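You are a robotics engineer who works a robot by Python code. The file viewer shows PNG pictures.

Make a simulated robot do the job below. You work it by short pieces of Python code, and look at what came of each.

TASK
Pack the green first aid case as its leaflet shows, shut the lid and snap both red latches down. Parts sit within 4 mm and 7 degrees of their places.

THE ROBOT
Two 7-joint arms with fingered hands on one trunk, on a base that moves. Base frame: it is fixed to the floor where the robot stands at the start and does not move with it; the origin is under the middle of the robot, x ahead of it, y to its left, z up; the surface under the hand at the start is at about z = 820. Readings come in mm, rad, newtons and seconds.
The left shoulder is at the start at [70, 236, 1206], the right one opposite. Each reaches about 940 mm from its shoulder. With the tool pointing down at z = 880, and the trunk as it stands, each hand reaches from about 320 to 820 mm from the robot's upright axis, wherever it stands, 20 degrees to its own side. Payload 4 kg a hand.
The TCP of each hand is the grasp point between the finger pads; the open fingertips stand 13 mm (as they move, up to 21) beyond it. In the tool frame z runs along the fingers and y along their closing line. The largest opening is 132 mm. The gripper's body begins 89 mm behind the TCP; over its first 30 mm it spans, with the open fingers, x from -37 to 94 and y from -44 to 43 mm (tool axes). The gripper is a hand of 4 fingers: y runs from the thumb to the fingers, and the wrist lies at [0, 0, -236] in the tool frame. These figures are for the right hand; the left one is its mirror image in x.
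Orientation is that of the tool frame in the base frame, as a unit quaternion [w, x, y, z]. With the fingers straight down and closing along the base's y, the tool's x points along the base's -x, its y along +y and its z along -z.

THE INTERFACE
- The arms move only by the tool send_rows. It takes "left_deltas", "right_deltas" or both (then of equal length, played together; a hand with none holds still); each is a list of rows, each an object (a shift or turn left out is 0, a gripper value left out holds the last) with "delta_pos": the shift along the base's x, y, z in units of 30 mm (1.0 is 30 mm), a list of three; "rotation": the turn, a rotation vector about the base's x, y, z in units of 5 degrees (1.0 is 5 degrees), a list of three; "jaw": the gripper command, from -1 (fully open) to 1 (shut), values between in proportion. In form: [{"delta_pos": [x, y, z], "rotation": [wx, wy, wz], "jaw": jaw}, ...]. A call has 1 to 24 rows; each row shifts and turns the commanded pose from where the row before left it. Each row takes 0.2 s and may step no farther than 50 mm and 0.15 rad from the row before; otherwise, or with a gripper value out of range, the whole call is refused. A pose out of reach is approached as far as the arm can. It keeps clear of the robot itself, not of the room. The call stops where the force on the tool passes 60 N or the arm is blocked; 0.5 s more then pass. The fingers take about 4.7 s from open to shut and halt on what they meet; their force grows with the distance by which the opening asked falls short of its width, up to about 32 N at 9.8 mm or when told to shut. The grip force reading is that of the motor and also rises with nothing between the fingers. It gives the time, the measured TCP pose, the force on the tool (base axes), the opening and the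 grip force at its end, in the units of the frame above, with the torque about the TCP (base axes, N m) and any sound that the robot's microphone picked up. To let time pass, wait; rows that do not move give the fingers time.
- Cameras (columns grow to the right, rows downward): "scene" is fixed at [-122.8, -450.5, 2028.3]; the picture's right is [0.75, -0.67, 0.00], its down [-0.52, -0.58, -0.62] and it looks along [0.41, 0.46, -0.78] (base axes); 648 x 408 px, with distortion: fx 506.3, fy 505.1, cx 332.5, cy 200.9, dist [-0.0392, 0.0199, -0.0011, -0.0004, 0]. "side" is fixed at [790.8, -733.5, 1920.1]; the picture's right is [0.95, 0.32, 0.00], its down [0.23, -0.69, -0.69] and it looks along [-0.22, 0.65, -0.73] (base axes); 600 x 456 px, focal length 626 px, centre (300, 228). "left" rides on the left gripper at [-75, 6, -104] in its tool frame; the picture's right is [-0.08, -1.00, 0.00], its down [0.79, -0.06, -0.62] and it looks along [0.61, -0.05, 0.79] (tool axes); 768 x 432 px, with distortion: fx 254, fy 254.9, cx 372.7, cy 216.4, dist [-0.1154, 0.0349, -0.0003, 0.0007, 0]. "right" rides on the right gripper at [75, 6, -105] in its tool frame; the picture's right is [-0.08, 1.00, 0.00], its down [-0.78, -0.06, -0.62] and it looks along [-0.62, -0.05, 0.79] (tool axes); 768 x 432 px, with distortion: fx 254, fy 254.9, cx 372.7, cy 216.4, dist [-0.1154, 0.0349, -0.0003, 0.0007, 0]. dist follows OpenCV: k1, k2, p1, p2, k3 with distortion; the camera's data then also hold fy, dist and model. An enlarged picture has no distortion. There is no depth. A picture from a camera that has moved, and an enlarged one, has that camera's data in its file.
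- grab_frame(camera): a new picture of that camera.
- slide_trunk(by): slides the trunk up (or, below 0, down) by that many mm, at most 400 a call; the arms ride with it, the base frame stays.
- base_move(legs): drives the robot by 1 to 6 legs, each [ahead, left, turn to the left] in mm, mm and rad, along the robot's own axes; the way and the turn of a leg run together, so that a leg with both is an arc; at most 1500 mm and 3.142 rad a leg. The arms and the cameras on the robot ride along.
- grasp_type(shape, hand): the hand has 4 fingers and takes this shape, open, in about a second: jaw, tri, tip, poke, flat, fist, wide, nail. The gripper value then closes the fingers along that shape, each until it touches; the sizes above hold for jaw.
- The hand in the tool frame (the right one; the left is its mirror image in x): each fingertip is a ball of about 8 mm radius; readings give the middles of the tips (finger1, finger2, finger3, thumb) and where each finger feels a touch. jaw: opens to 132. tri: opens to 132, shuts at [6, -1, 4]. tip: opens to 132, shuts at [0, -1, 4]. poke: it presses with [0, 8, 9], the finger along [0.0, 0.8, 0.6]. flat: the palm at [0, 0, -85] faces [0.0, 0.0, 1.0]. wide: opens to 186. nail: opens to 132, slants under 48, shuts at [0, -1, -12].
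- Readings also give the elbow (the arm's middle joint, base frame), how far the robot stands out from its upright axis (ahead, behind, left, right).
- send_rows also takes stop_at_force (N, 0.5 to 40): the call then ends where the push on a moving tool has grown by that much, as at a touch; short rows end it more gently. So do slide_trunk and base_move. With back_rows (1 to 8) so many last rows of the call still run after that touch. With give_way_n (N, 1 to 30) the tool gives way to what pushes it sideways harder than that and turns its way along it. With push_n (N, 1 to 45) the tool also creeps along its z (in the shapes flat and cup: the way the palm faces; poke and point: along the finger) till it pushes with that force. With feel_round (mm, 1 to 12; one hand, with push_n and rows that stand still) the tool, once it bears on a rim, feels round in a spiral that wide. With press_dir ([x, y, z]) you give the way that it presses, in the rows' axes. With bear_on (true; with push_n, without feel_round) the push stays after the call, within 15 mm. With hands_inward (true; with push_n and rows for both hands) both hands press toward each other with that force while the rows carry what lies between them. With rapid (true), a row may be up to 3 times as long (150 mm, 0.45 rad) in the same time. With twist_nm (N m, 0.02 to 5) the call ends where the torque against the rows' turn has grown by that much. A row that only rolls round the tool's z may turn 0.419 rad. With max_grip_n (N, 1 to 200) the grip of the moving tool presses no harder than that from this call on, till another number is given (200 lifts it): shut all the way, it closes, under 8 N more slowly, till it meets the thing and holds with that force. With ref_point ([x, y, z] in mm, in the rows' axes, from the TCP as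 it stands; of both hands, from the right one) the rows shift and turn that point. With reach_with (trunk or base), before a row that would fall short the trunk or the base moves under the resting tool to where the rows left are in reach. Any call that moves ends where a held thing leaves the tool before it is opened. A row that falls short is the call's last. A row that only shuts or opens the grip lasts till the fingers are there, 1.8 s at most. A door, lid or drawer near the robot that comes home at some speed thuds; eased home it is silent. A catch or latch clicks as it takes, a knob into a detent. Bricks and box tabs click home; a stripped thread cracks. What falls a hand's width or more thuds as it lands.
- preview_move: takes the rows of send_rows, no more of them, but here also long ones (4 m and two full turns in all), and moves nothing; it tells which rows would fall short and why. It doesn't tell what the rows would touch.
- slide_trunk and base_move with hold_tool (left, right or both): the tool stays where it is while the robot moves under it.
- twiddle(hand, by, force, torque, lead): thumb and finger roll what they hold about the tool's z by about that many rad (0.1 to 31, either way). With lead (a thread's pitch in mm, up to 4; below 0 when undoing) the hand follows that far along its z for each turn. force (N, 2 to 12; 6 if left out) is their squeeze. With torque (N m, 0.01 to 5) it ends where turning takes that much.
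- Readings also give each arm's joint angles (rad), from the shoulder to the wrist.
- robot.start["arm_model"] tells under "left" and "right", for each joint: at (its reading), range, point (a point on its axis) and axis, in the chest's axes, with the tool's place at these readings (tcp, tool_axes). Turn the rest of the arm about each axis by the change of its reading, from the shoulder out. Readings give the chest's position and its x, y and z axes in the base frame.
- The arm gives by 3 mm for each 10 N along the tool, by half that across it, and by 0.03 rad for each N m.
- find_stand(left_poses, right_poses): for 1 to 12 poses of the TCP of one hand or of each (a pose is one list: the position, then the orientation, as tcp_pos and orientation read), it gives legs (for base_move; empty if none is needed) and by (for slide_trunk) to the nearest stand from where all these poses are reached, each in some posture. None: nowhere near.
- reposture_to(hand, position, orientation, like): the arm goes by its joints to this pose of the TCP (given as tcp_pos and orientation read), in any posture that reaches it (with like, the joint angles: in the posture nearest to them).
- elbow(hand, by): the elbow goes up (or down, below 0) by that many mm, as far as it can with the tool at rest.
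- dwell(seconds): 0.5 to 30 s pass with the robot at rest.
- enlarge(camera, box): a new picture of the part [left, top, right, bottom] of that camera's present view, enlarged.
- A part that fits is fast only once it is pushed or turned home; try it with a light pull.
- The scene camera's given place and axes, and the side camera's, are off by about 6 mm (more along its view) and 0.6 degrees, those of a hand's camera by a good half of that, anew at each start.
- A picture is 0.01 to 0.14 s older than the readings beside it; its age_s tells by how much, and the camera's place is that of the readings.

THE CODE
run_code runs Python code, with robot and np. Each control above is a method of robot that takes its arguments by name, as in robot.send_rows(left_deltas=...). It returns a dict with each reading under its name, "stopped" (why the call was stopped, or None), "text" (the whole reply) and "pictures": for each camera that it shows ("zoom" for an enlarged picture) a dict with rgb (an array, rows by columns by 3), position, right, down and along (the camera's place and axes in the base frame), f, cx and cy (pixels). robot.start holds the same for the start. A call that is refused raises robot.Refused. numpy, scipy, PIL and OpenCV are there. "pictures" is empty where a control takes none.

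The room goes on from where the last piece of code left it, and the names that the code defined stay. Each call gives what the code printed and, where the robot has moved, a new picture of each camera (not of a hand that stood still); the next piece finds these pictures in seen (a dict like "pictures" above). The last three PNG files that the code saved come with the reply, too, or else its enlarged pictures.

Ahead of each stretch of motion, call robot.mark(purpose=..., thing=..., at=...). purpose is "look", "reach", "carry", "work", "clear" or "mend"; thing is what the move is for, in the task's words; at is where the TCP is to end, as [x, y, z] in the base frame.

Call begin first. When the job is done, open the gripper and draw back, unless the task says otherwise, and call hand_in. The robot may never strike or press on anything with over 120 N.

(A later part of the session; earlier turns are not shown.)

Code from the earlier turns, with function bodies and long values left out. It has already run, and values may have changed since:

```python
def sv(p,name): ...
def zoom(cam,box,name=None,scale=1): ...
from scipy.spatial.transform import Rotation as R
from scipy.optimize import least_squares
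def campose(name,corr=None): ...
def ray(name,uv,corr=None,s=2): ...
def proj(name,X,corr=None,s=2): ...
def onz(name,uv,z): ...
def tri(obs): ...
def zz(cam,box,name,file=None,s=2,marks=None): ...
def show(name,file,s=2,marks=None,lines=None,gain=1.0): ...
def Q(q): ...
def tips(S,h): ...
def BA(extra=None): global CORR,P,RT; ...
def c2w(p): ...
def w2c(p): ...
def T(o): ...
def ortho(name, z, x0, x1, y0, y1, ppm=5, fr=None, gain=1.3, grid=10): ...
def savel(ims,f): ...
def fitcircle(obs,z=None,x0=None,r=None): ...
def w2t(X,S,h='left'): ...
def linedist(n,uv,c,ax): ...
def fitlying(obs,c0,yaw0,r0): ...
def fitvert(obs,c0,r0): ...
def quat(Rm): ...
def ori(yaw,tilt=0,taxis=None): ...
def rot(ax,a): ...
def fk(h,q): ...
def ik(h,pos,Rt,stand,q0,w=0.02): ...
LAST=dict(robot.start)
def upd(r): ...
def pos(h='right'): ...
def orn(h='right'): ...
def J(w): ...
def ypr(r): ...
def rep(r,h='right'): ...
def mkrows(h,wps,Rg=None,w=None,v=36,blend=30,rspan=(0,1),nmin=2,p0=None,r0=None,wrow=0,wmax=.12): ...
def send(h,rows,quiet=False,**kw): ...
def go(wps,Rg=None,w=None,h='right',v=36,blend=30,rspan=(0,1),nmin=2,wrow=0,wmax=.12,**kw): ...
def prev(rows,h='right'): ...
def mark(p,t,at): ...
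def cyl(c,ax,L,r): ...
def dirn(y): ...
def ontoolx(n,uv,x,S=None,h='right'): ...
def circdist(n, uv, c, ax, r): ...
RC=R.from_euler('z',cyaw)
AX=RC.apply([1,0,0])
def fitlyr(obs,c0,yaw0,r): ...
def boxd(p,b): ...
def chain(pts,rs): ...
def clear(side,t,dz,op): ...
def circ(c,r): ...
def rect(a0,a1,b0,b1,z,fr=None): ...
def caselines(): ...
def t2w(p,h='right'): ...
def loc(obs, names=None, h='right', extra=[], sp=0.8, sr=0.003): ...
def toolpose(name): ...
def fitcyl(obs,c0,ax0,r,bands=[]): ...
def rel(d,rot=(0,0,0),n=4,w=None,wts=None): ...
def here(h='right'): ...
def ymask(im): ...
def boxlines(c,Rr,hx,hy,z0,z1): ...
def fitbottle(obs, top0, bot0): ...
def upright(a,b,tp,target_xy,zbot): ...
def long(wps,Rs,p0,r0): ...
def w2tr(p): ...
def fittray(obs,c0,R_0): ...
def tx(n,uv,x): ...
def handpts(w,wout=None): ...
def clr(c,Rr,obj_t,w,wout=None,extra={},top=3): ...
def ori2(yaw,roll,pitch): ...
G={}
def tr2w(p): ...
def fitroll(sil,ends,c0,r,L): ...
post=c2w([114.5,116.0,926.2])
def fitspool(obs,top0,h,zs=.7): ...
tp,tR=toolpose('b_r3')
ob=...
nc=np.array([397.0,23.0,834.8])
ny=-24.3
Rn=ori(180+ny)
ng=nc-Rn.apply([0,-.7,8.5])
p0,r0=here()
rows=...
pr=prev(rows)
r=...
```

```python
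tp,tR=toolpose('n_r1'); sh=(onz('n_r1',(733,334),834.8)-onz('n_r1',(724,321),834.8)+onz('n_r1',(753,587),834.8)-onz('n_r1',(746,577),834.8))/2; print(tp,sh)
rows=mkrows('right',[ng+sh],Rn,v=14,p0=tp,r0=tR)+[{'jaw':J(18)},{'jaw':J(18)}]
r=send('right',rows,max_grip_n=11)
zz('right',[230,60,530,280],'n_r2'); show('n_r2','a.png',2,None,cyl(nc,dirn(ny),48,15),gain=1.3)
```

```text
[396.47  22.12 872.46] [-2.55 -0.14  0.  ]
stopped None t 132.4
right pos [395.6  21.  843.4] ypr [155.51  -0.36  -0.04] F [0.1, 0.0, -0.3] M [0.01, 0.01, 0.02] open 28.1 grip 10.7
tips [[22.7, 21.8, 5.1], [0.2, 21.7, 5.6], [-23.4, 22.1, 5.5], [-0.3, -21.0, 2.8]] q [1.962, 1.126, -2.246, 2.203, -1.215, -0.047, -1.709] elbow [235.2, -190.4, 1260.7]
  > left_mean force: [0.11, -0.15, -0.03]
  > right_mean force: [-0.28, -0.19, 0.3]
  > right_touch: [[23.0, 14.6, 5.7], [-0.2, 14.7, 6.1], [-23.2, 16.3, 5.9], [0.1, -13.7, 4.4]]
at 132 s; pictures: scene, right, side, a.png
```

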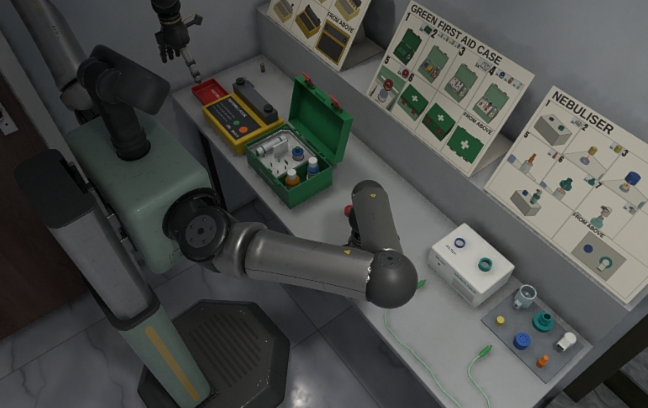

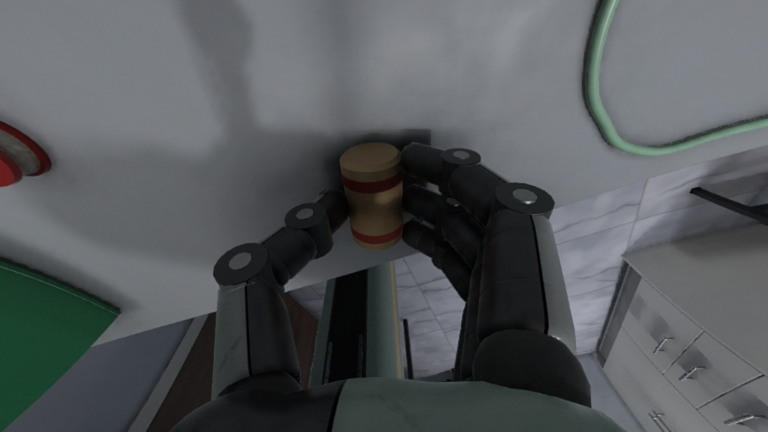

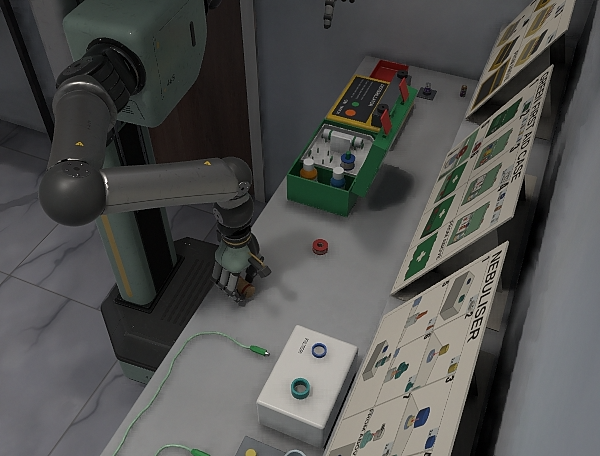

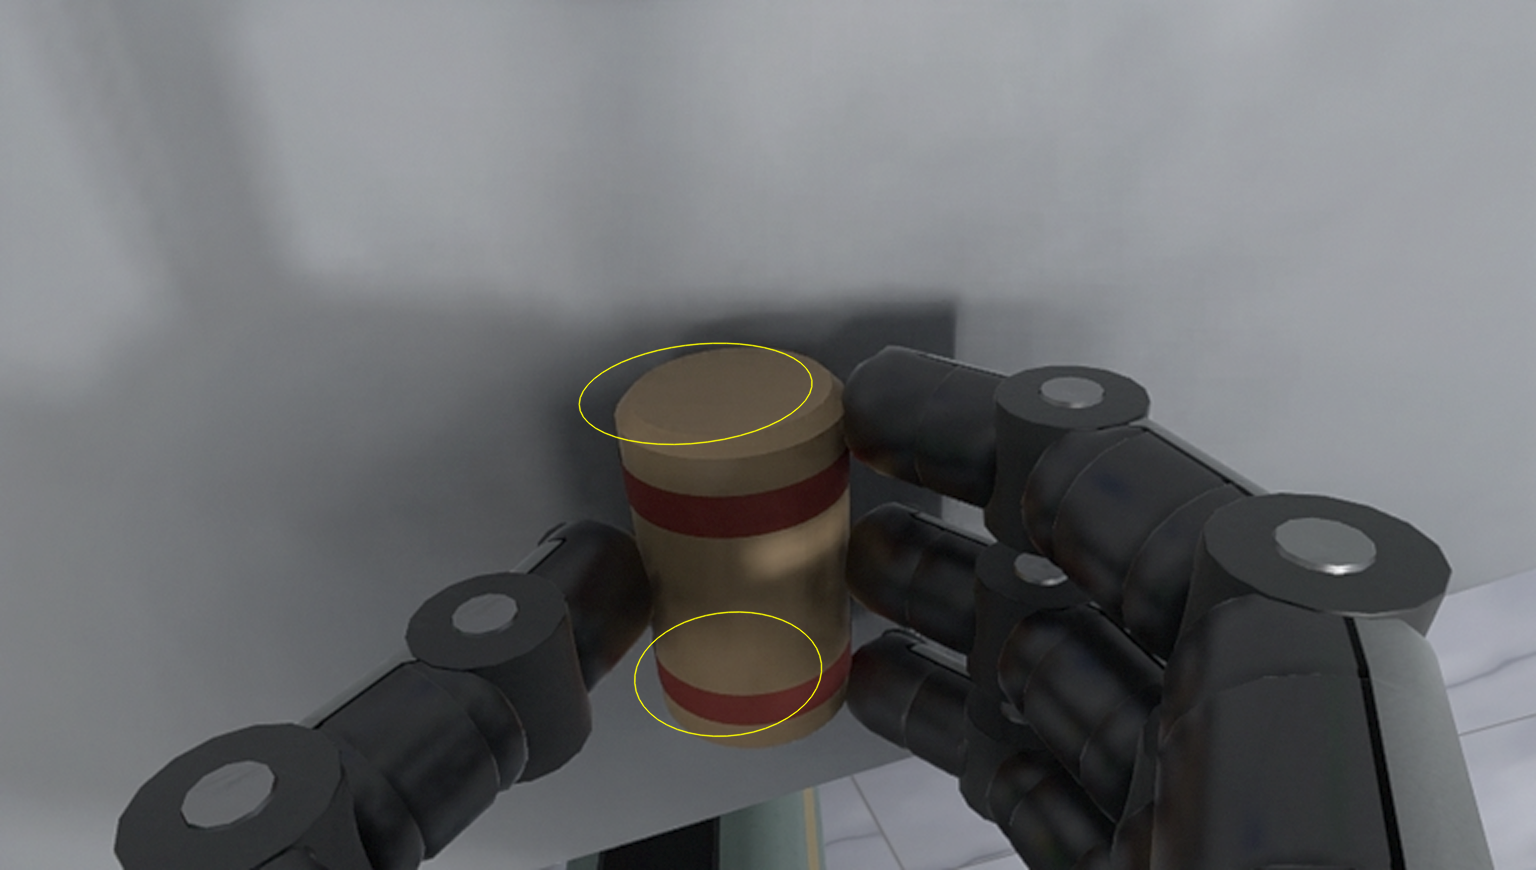

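```python
TO=c2w([78.75,155.6,879.5])
ngoal=tr2w([-37.7,-39.8,18.5]); Rn2=RC*ori2(180,-4,-1.5); n_t=np.array([0,.5,8.5])
tgt=ngoal-Rn2.apply(n_t); hov=tgt+[0,0,24]-2.5*AX
mark('carry','tan bandage roll',tgt)
p0,r0=here()
rows=mkrows('right',[p0+[3,5,65],[425,260,972],[hov[0],hov[1],972],hov],Rn2,blend=[45,60,25],rspan=(.05,.85),v=36,p0=p0,r0=r0)
pr=prev(rows)
if 'every row' in pr['text']:
    r=send('right',rows)
    zz('right',[190,40,570,300],'n_r3'); show('n_r3','a.png',2,list(G.values()),caselines()[:1],gain=1.5)
    zz('side',[285,110,365,175],'n_s');show('n_s','b.png',2,None,cyl(ngoal+[0,0,24],AX,48,15),gain=1.4)
    zz('scene',[235,125,343,195],'n_c');show('n_c','c.png',2,None,cyl(ngoal+[0,0,24],AX,48,15),gain=1.3)
```

```text
18 every row is in reach
right fingertips at the last pose, as now bent (base frame): [[463.0, 410.0, 927.0], [440.0, 411.0, 926.0], [417.0, 413.0, 926.0], [443.0, 454.0, 925.0]]
stopped None t 137.0
right pos [442.1 433.9 929.5] ypr [175.48   2.11   3.93] F [0.3, 0.2, -0.2] M [-0.01, -0.02, 0.04] open 26.6 grip 11.3
tips [[22.4, 20.4, 4.9], [-0.1, 21.2, 4.5], [-22.8, 20.9, 4.8], [0.1, -21.9, 3.1]] q [2.009, -0.127, -1.939, 1.667, -1.185, 0.375, -1.29] elbow [382.8, 188.8, 1343.5]
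  > right_touch: [[22.8, 15.2, 6.2], [0.0, 15.4, 5.7], [-22.5, 14.1, 6.1], [-0.4, -14.8, 3.7]]
at 137 s; pictures: scene, right, side, a.png, b.png, c.png
```

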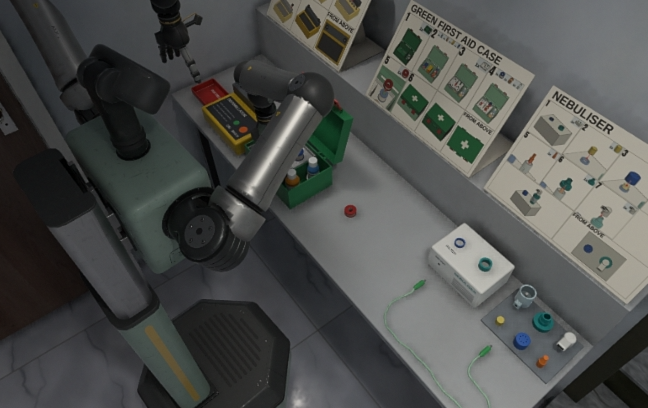

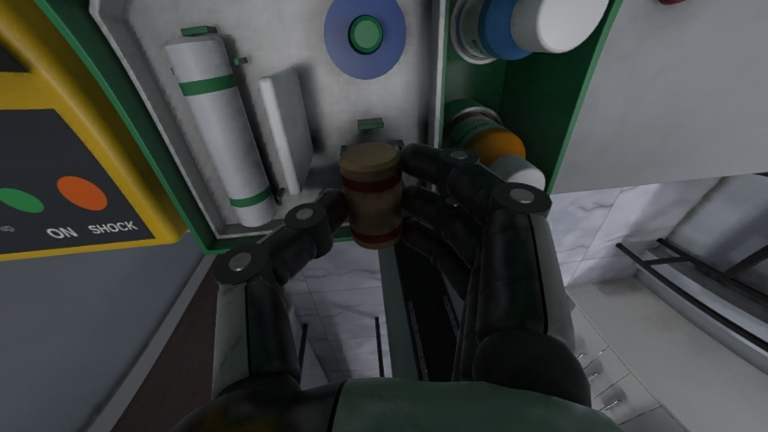

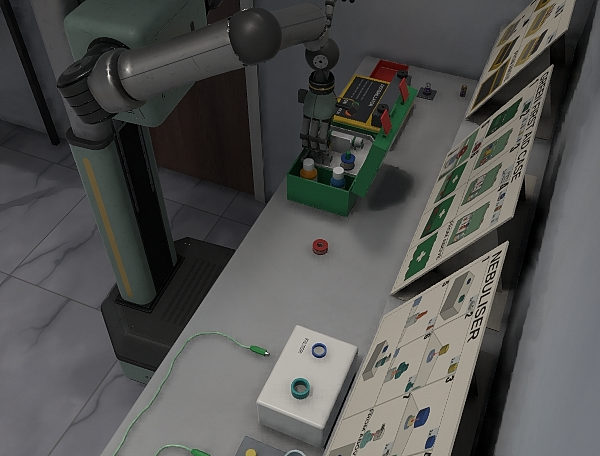

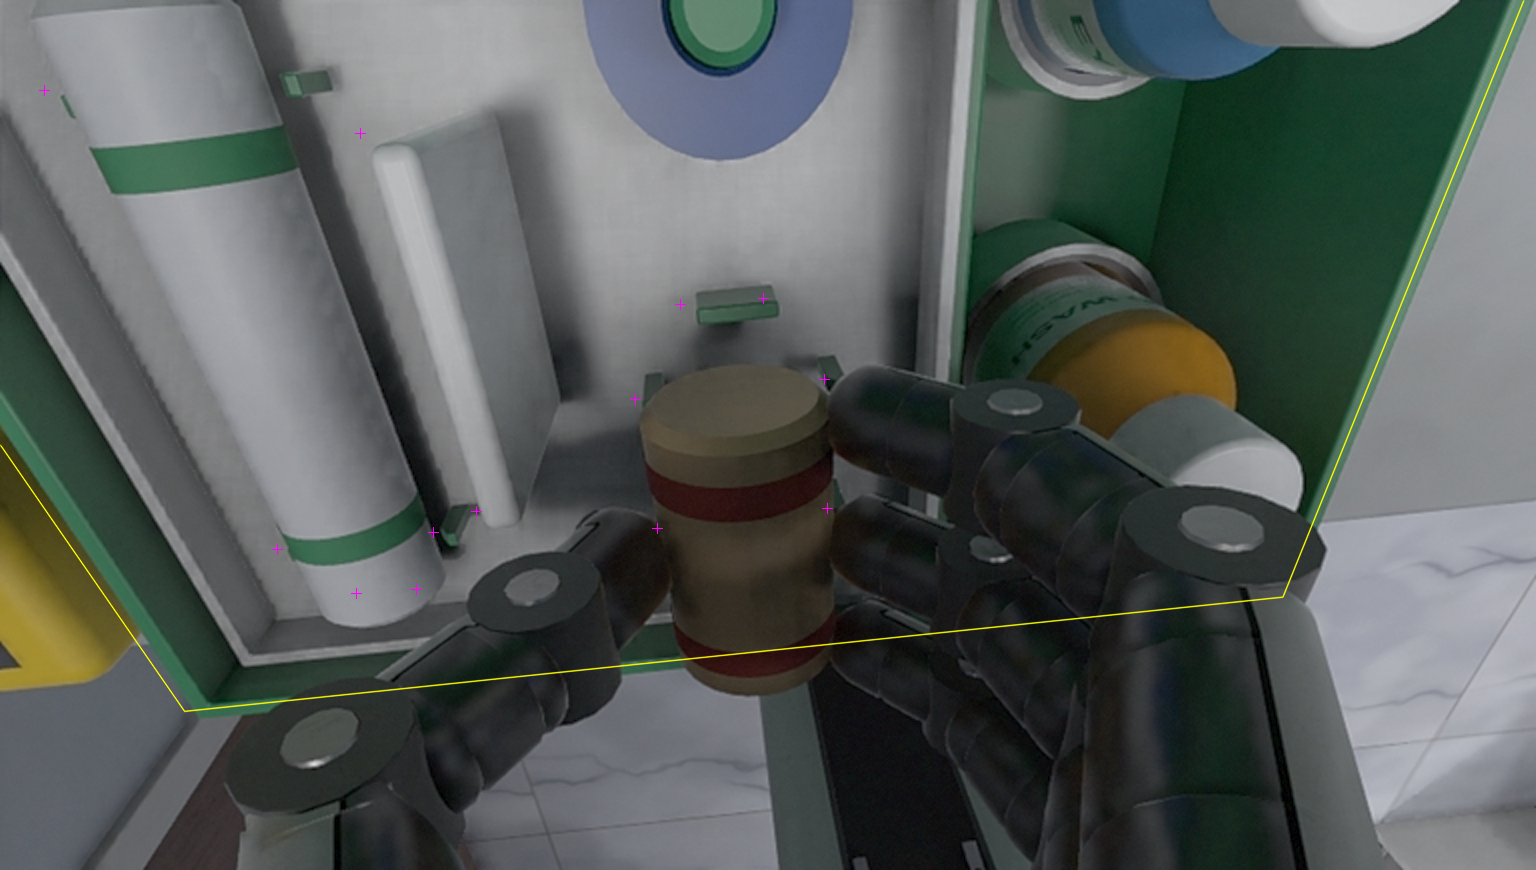

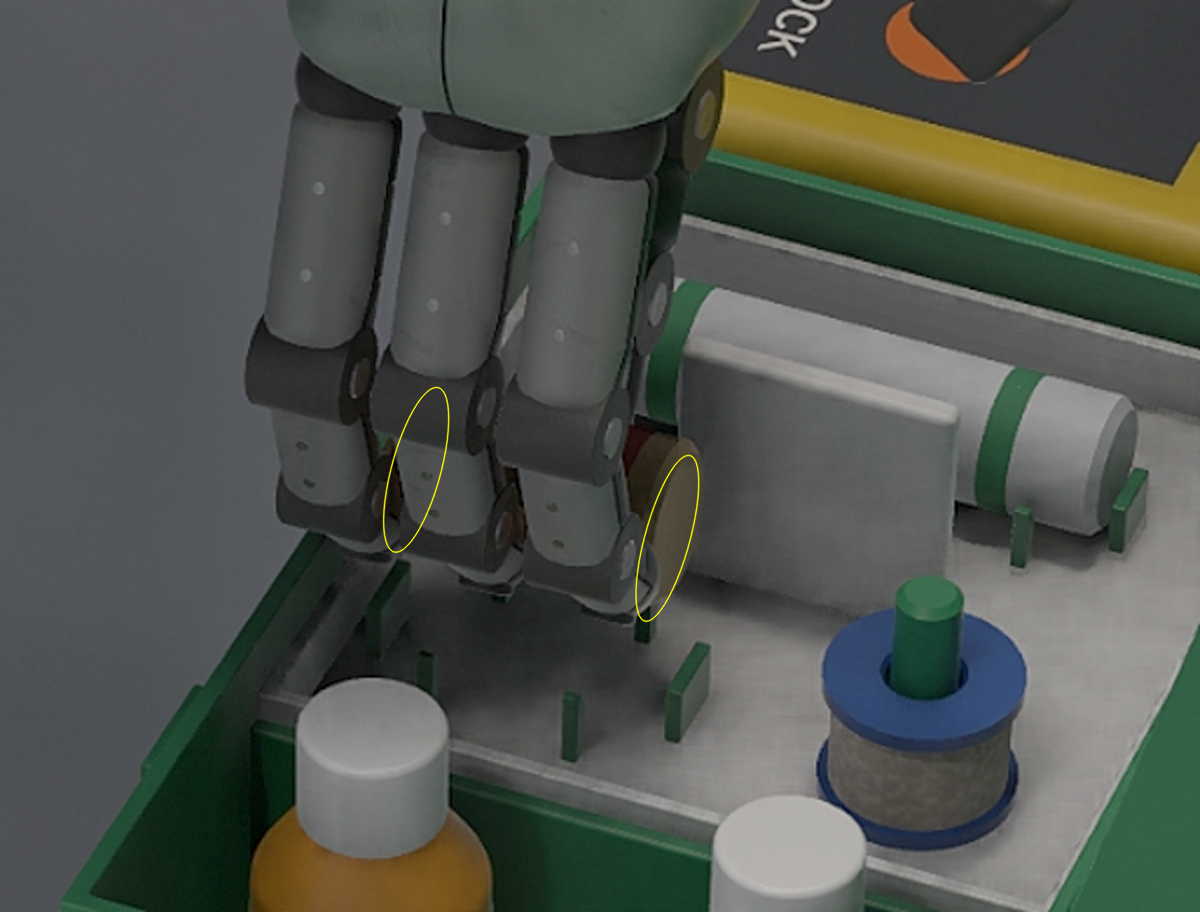

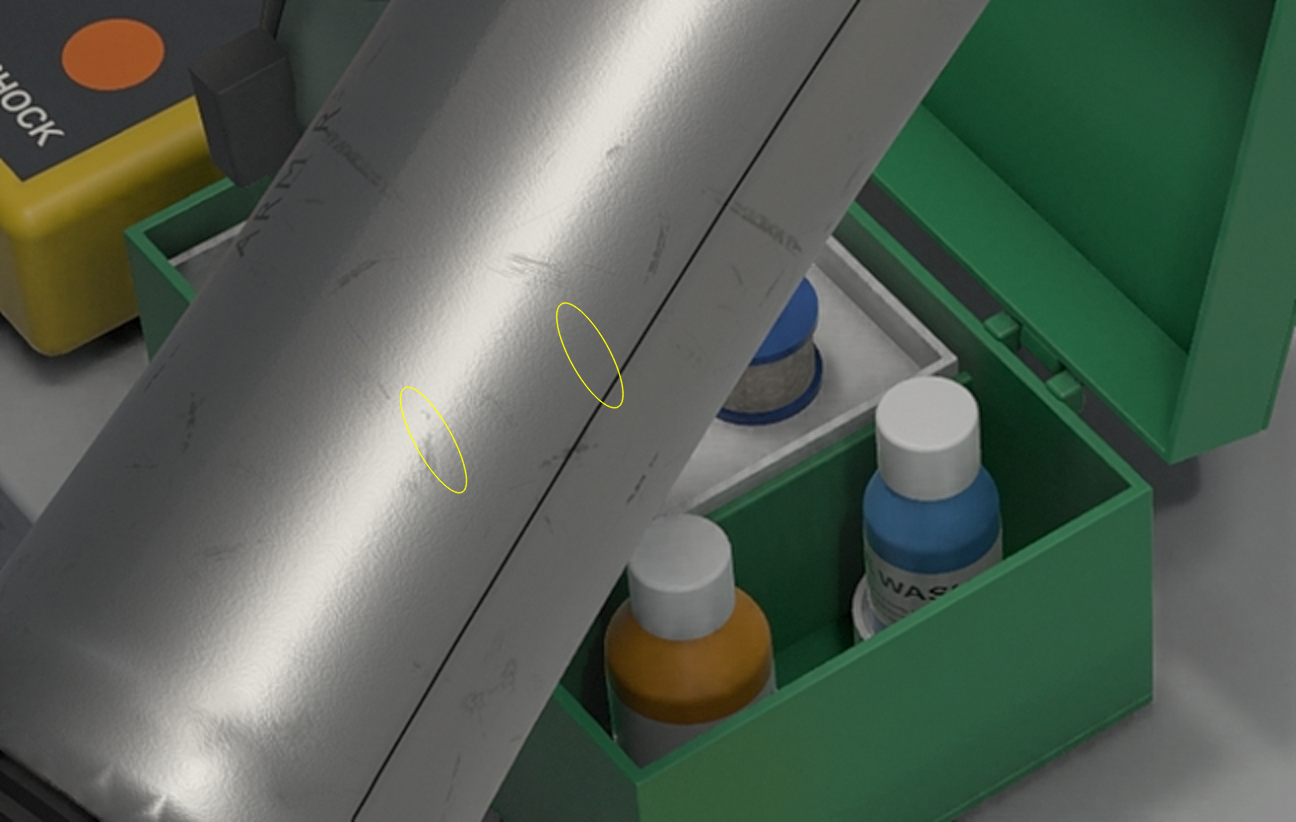

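```python
pts={'nsBL':((697,316),[-8.7,-32.3,14.3]),'nsBR':((779,309),[-8.7,-47.3,14.3]),'wBR':((290,85),[31.4,24.2,15.6]),'wFR':((448,541),[-48.6,24.2,15.6]),'hB':((396,150),[25,0,52.8]),'hF':((501,525),[-25,0,52.8]),'FL':((243,666),[-75.1,78.75,16.6])}
x=loc([('n_r3',uv,tr2w(m)) for uv,m in pts.values()]+[('n_r3',(200,718),'cFL')],sp=2)
c,ax=fitroll({'n_r3':[(642,435),(648,480),(675,625),(832,420),(833,465),(835,620)]},[('n_r3',(735,400),1),('n_s',(671,526),1)],ngoal+[0,0,24],15,52)
tp,tR=toolpose('n_r3'); ot=tR.inv().apply(c-tp); print(ot,RC.inv().apply(tp-TO))
for dz in (15,8,1): print(dz,clr([-38,-39.8,18.5+dz],RC.inv()*tR,ot,27),clr([-38,-39.8,18.5+dz],RC.inv()*tR,ot,35))
```

```text
hand error [ 2.31  2.39 -0.51] [0.   0.01 0.04] res [0.35 0.14 0.19 0.24 0.51 0.6  0.03 0.09]
res [-0.1  0.2 -0.1 -0.   0.  -0.  -0.3  0.1  0.1  0.3 -0.  -0.1]
[-39.7  -37.23  42.42] yaw 0.284405226557984 pitch up 1.1813519310630292
[-1.22  0.1   8.07] [-38.75 -36.59  50.5 ]
15 [(3.3, 'handle', 'th'), (10.2, 'wF', 'f3'), (12.1, 'nBL', 'th')] [(2.5, 'handle', 'th'), (10.3, 'wF', 'f3'), (13.3, 'nBL', 'th')]
8 [(2.3, 'handle', 'th'), (6.7, 'nFR', 'f3'), (6.8, 'nBL', 'th')] [(2.3, 'handle', 'th'), (7.7, 'nFR', 'f3'), (8.1, 'wF', 'f3')]
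1 [(1.0, 'nFR', 'f3'), (2.3, 'handle', 'th'), (3.3, 'nBL', 'th')] [(2.3, 'handle', 'th'), (2.4, 'nFR', 'f3'), (4.6, 'nBR', 'f1')]
at 137 s; pictures: none, as the robot has not moved
```

```python
d=tr2w([-38,-39.7,35.5])-c; print(d)
rows=rel(d,n=2)+rel([0,0,-19],wts=[4,4,3,3,2,2,1.5])
r=send('right',rows,stop_at_force=2.5)
zz('right',[230,60,530,280],'n_r4'); show('n_r4','a.png',2,None,None,gain=1.7)
zz('side',[285,110,365,175],'n_s');show('n_s','b.png',2,None,cyl(ngoal,AX,48,15),gain=1.4)
```

```text
[ 1.5  -2.6  -6.92]
stopped None t 139.1
right pos [443.4 430.1 905.3] ypr [175.47   1.88   3.94] F [0.8, -0.3, 1.6] M [0.02, 0.06, -0.03] open 26.2 grip 11.1
tips [[22.4, 20.4, 4.9], [-0.1, 21.2, 4.5], [-23.9, 20.5, 3.7], [-0.4, -22.2, 3.4]] q [1.963, -0.133, -1.97, 1.662, -1.162, 0.333, -1.292] elbow [389.8, 185.3, 1327.1]
  > right_touch: [[23.0, 14.0, 5.5], [0.7, 13.9, 6.2], [-23.0, 14.7, 4.9], [0.2, -15.9, 5.1]]
at 139 s; pictures: scene, right, side, a.png, b.png
```

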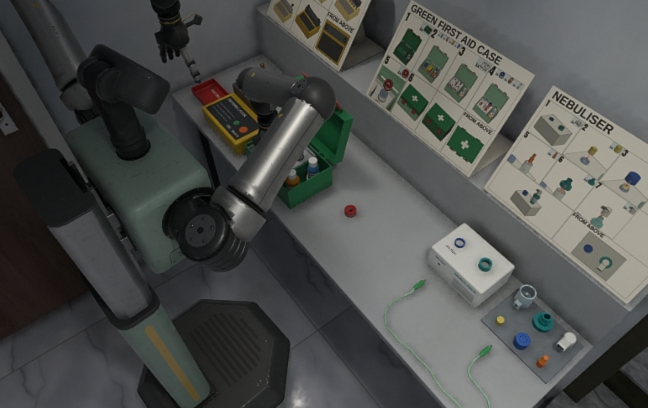

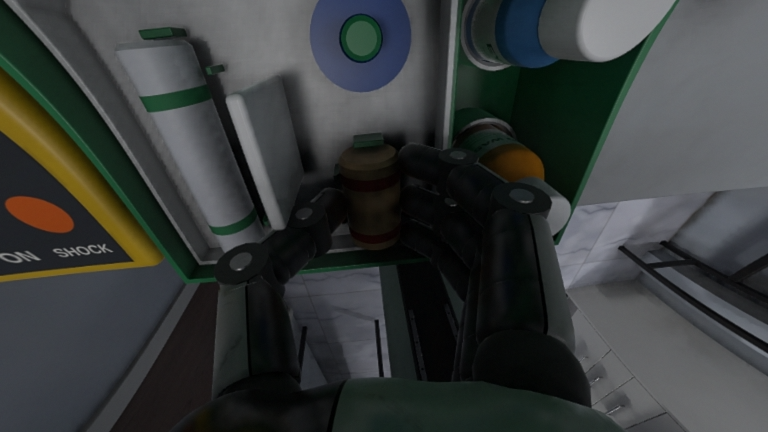

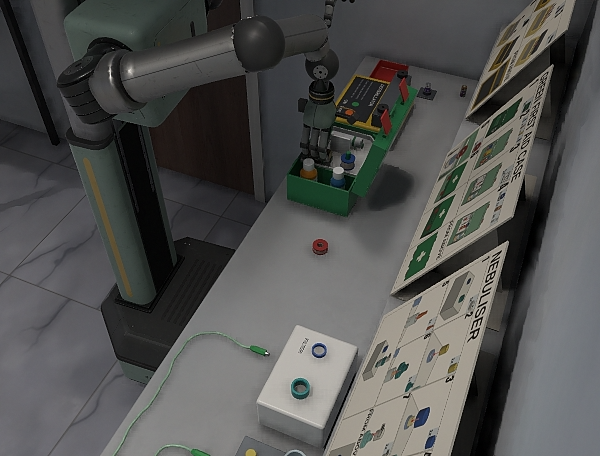

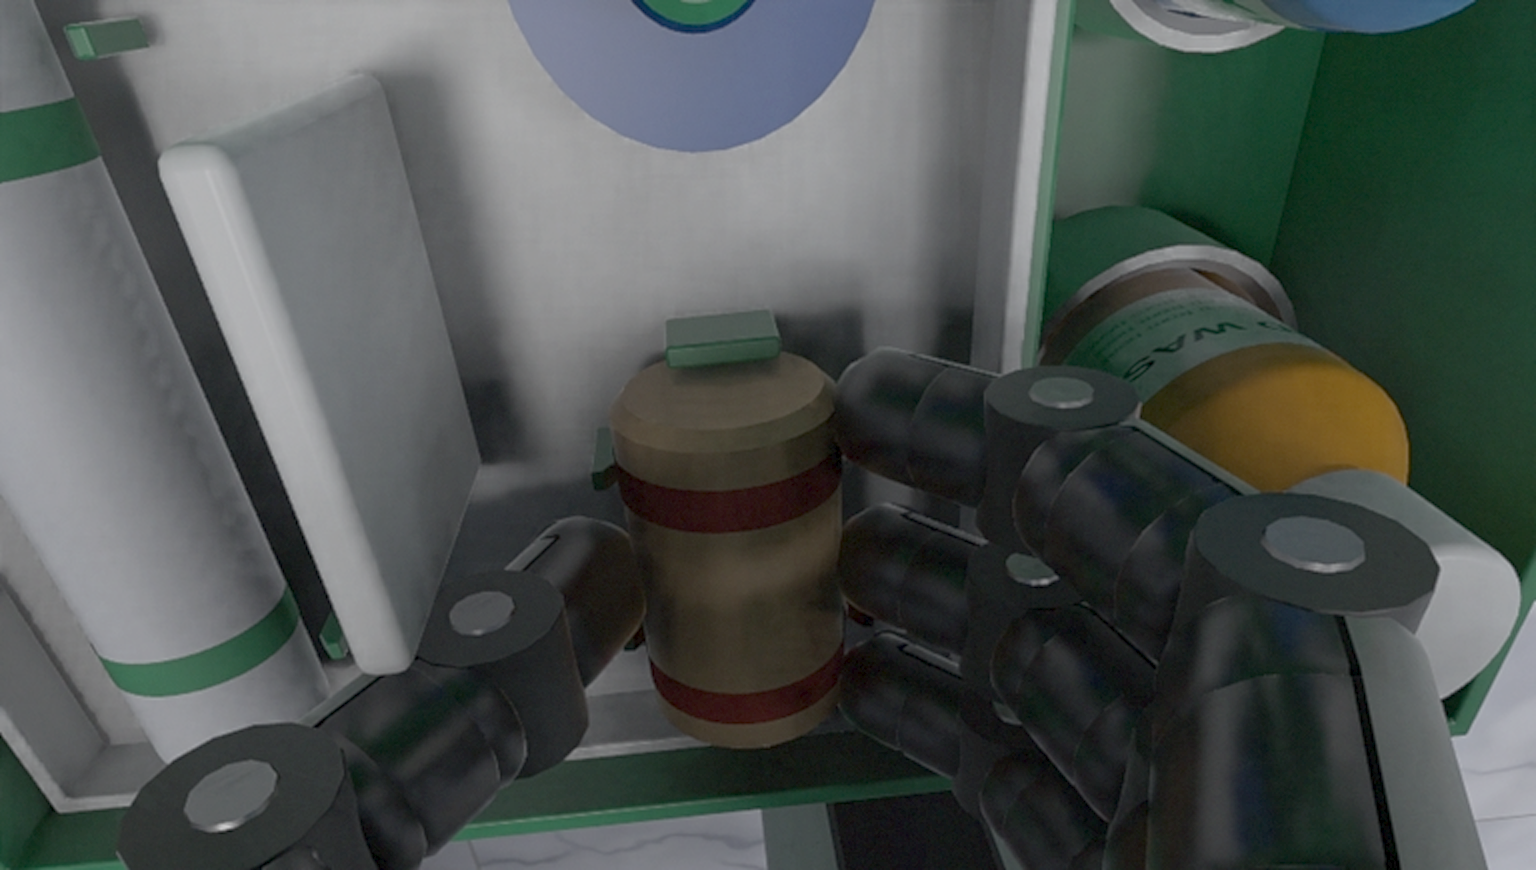

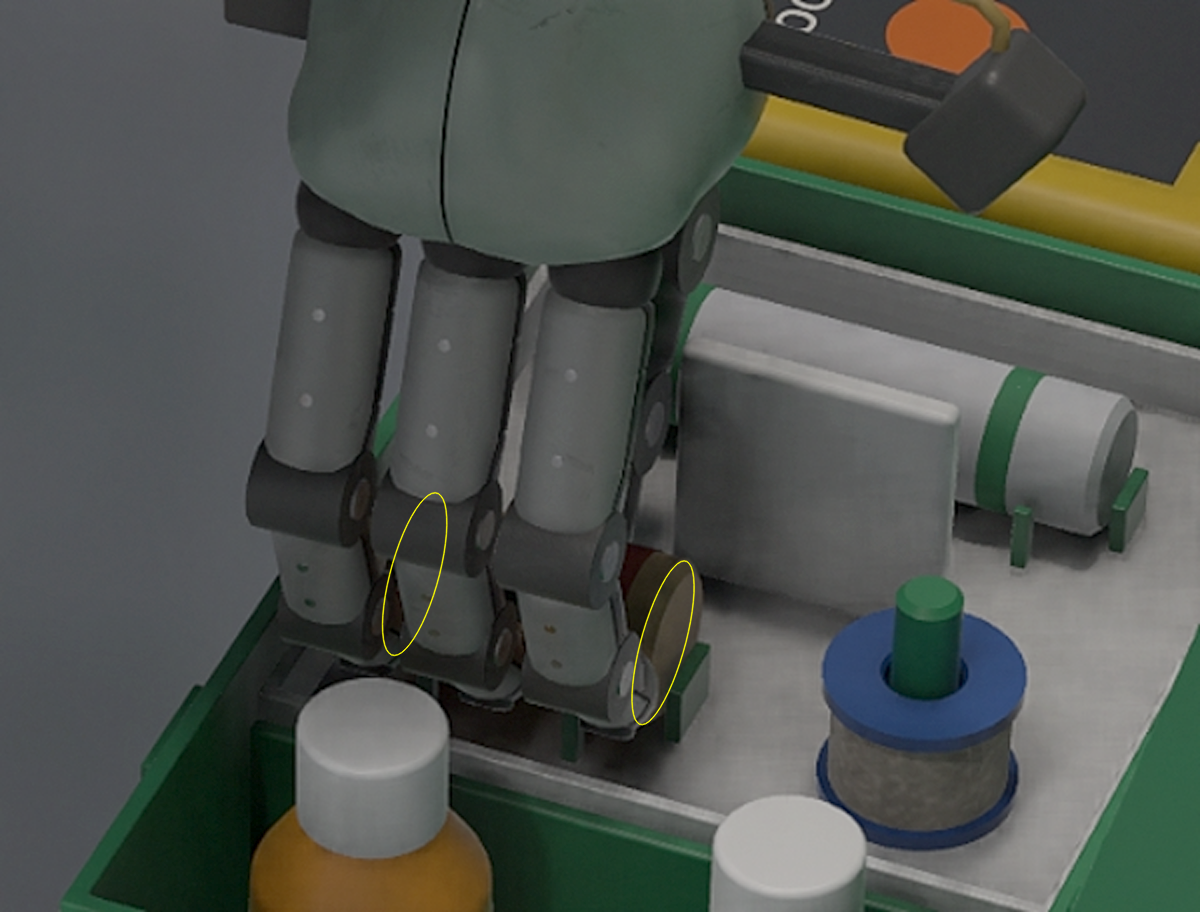

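```python
p0,r0=here()
mark('clear','tan bandage roll',p0+[-3,0,40])
r=send('right',[{'jaw':J(36)},{'jaw':J(36)}]+rel([-3,2,36],wts=[1,2,3]),quiet=True)
assert not r['stopped']
rg=np.array([520.6,192.1,834.6]); Rr_=R.from_rotvec(np.radians(2)*dirn(88))*ori(88)
mark('reach','red tape spool',rg)
p0,r0=here()
rows=mkrows('right',[p0+[0,-3,30],[445,290,970],rg+[-10,10,95],rg+[0,0,24]],Rr_,w=50,blend=[18,45,45],wrow=1,v=38,rspan=(.04,.95),p0=p0,r0=r0,wmax=.14)
pr=prev(rows)
if 'every row' in pr['text']:
    r=send('right',rows)
    zz('right',[230,60,530,280],'r_r1'); show('r_r1','a.png',2,None,[circ([*rg[:2],835.3],18),circ([*rg[:2],835.3],7.7)],gain=1.2)
    zz('side',[285,205,355,265],'r_s1');show('r_s1','b.png',2,list(tips(LAST,'right')),[circ([*rg[:2],835.3],18)],gain=1.3)
    zz('scene',[235,115,343,185],'w_c');show('w_c','c.png',2,None,cyl(ngoal,AX,48,15),gain=1.3)
```

```text
15 every row is in reach
right fingertips at the last pose, as now bent (base frame): [[495.0, 170.0, 854.0], [495.0, 193.0, 853.0], [496.0, 216.0, 854.0], [549.0, 192.0, 854.0]]
stopped None t 144.7
right pos [521.4 192.1 857.5] ypr [88.29 -0.13  2.43] F [-0.7, 0.2, 0.8] M [-0.04, 0.0, 0.01] open 50.5 grip 0.1
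tips [[23.4, 33.1, 5.1], [0.0, 32.9, 4.5], [-23.1, 33.3, 5.0], [0.4, -34.8, 2.5]] q [1.834, 0.496, -2.077, 1.74, -1.171, 0.204, -0.328] elbow [383.4, -28.8, 1277.8]
at 145 s; pictures: scene, right, side, a.png, b.png, c.png
```

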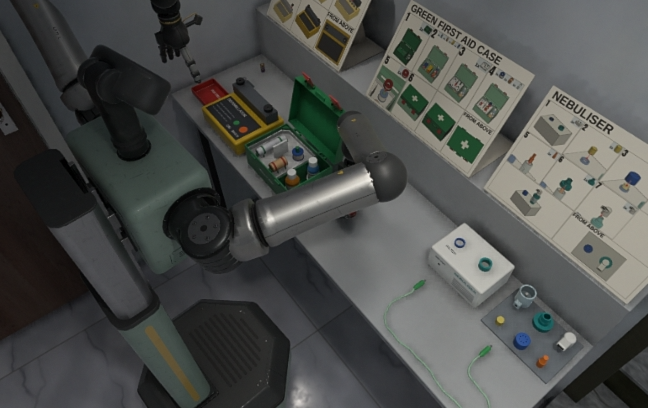

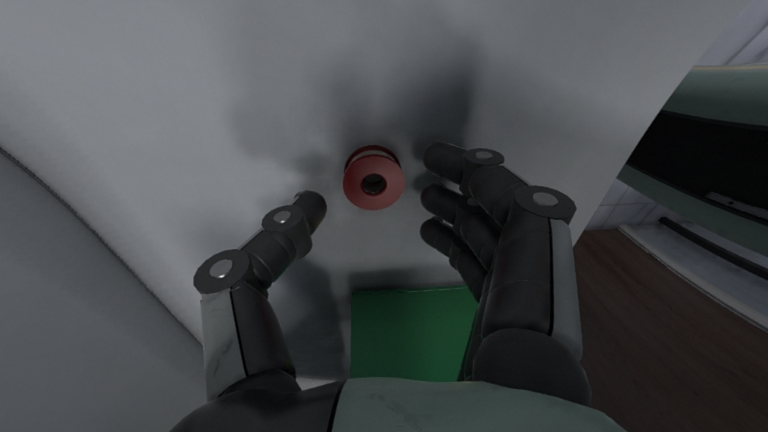

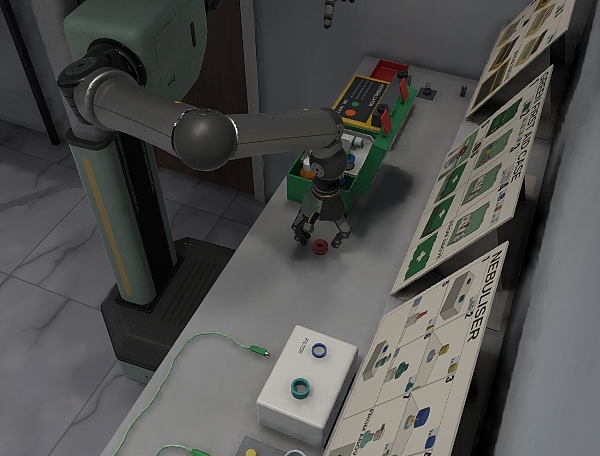

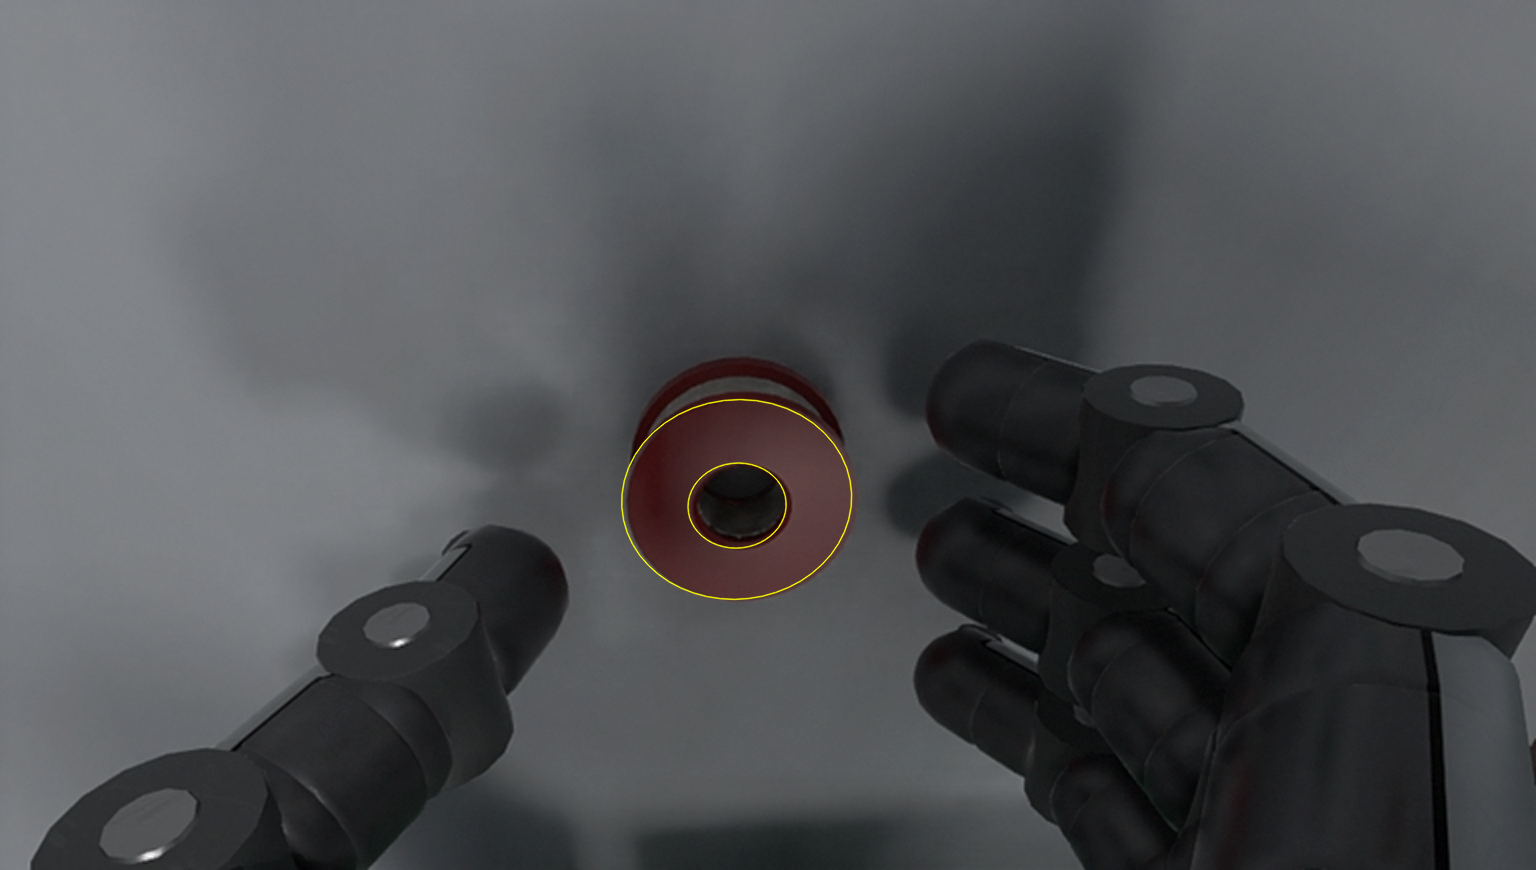

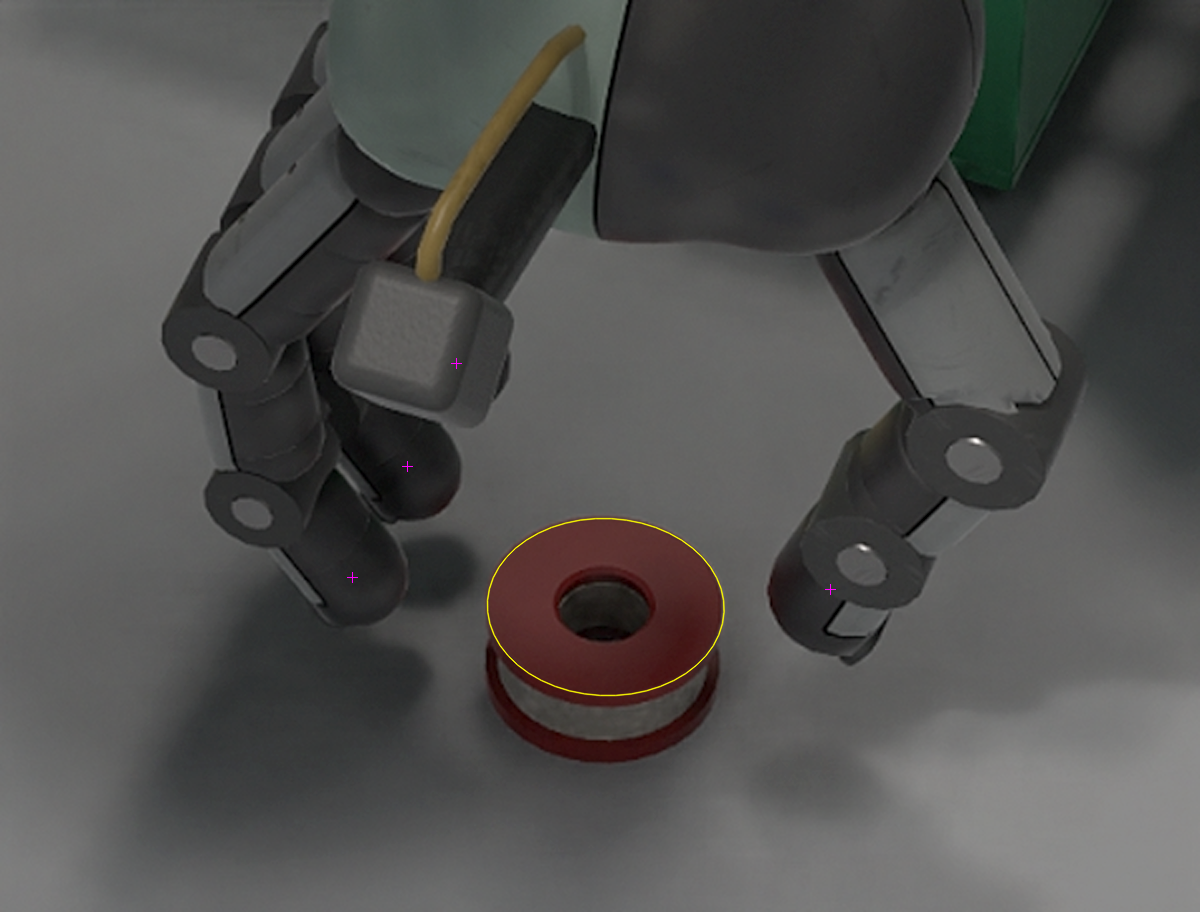

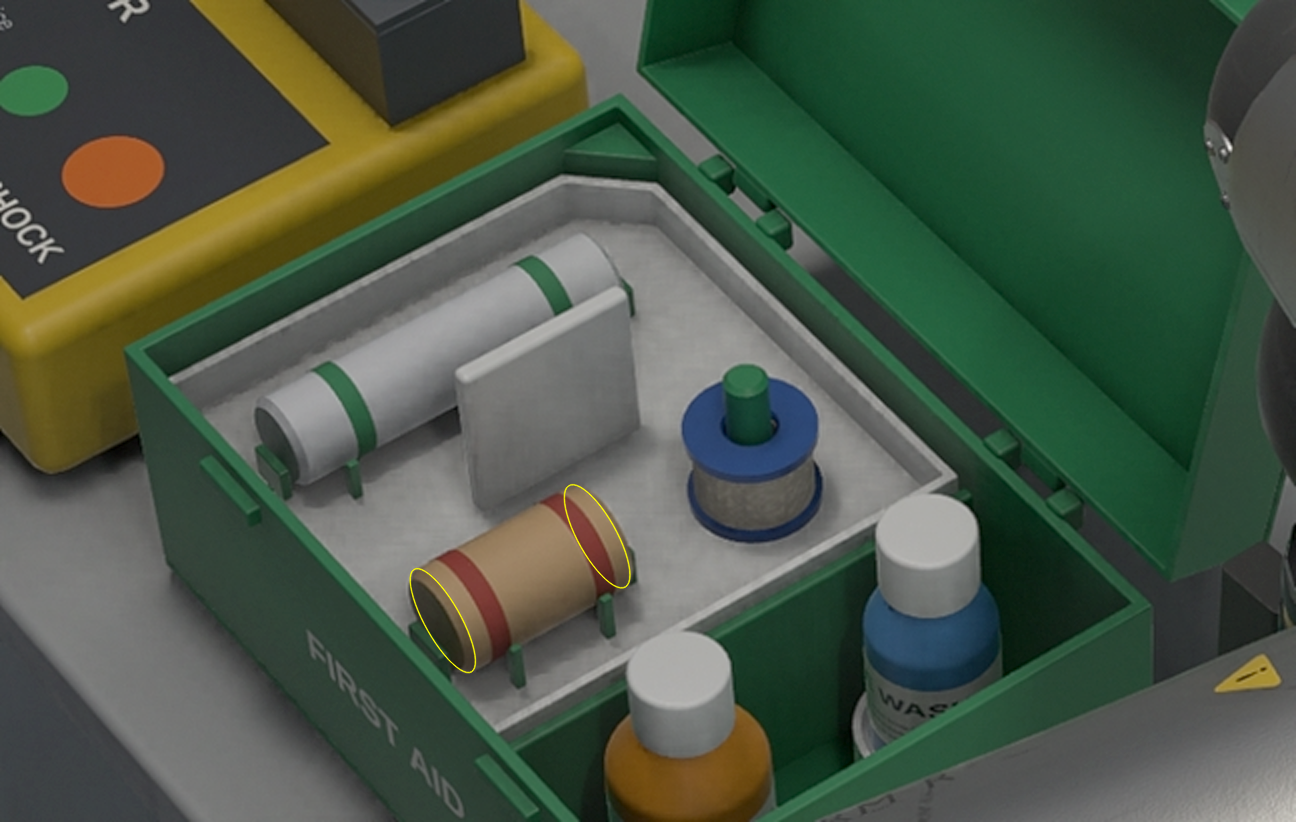

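```python
tp,tR=toolpose('r_r1'); sh=onz('r_r1',(741,507),835.3)-onz('r_r1',(737,505.5),835.3); print(tp,sh)
p0=tp.copy(); p0[2]=(tp[2]+pos()[2])/2
rows=mkrows('right',[rg+sh+[.5,0,0]],Rr_,v=12,p0=p0,r0=tR)+[{'jaw':J(17)},{'jaw':J(17)}]
r=send('right',rows,max_grip_n=9)
zz('right',[270,100,490,270],'r_r2'); show('r_r2','a.png',2,None,[circ([*rg[:2],835.3],18),circ([*rg[:2],835.3],7.7),circ([*rg[:2],820],18)],gain=1.5)
zz('side',[285,205,355,265],'r_s1');show('r_s1','b.png',2,None,[circ([*rg[:2],835.3],18)],gain=1.5)
```

```text
[520.74 191.56 857.59] [-0.59  0.35  0.  ]
stopped None t 147.6
right pos [519.9 192.3 834.4] ypr [87.9   0.36  1.94] F [0.0, 1.2, 0.2] M [0.02, 0.06, -0.01] open 26.6 grip 9.7
tips [[22.9, 16.0, 3.9], [0.2, 25.0, 5.3], [-23.4, 15.4, 4.5], [-0.7, -23.2, 2.4]] q [1.794, 0.485, -2.089, 1.73, -1.148, 0.161, -0.318] elbow [385.4, -27.9, 1264.5]
  > left_mean force: [0.01, 0.25, -0.09]
  > right_mean force: [0.12, -0.04, 0.9]
  > right_touch: [[16.6, 12.3, 4.5], [1.3, 18.8, 5.8], -, [2.1, -16.1, 5.0]]
at 148 s; pictures: scene, right, side, a.png, b.png
```

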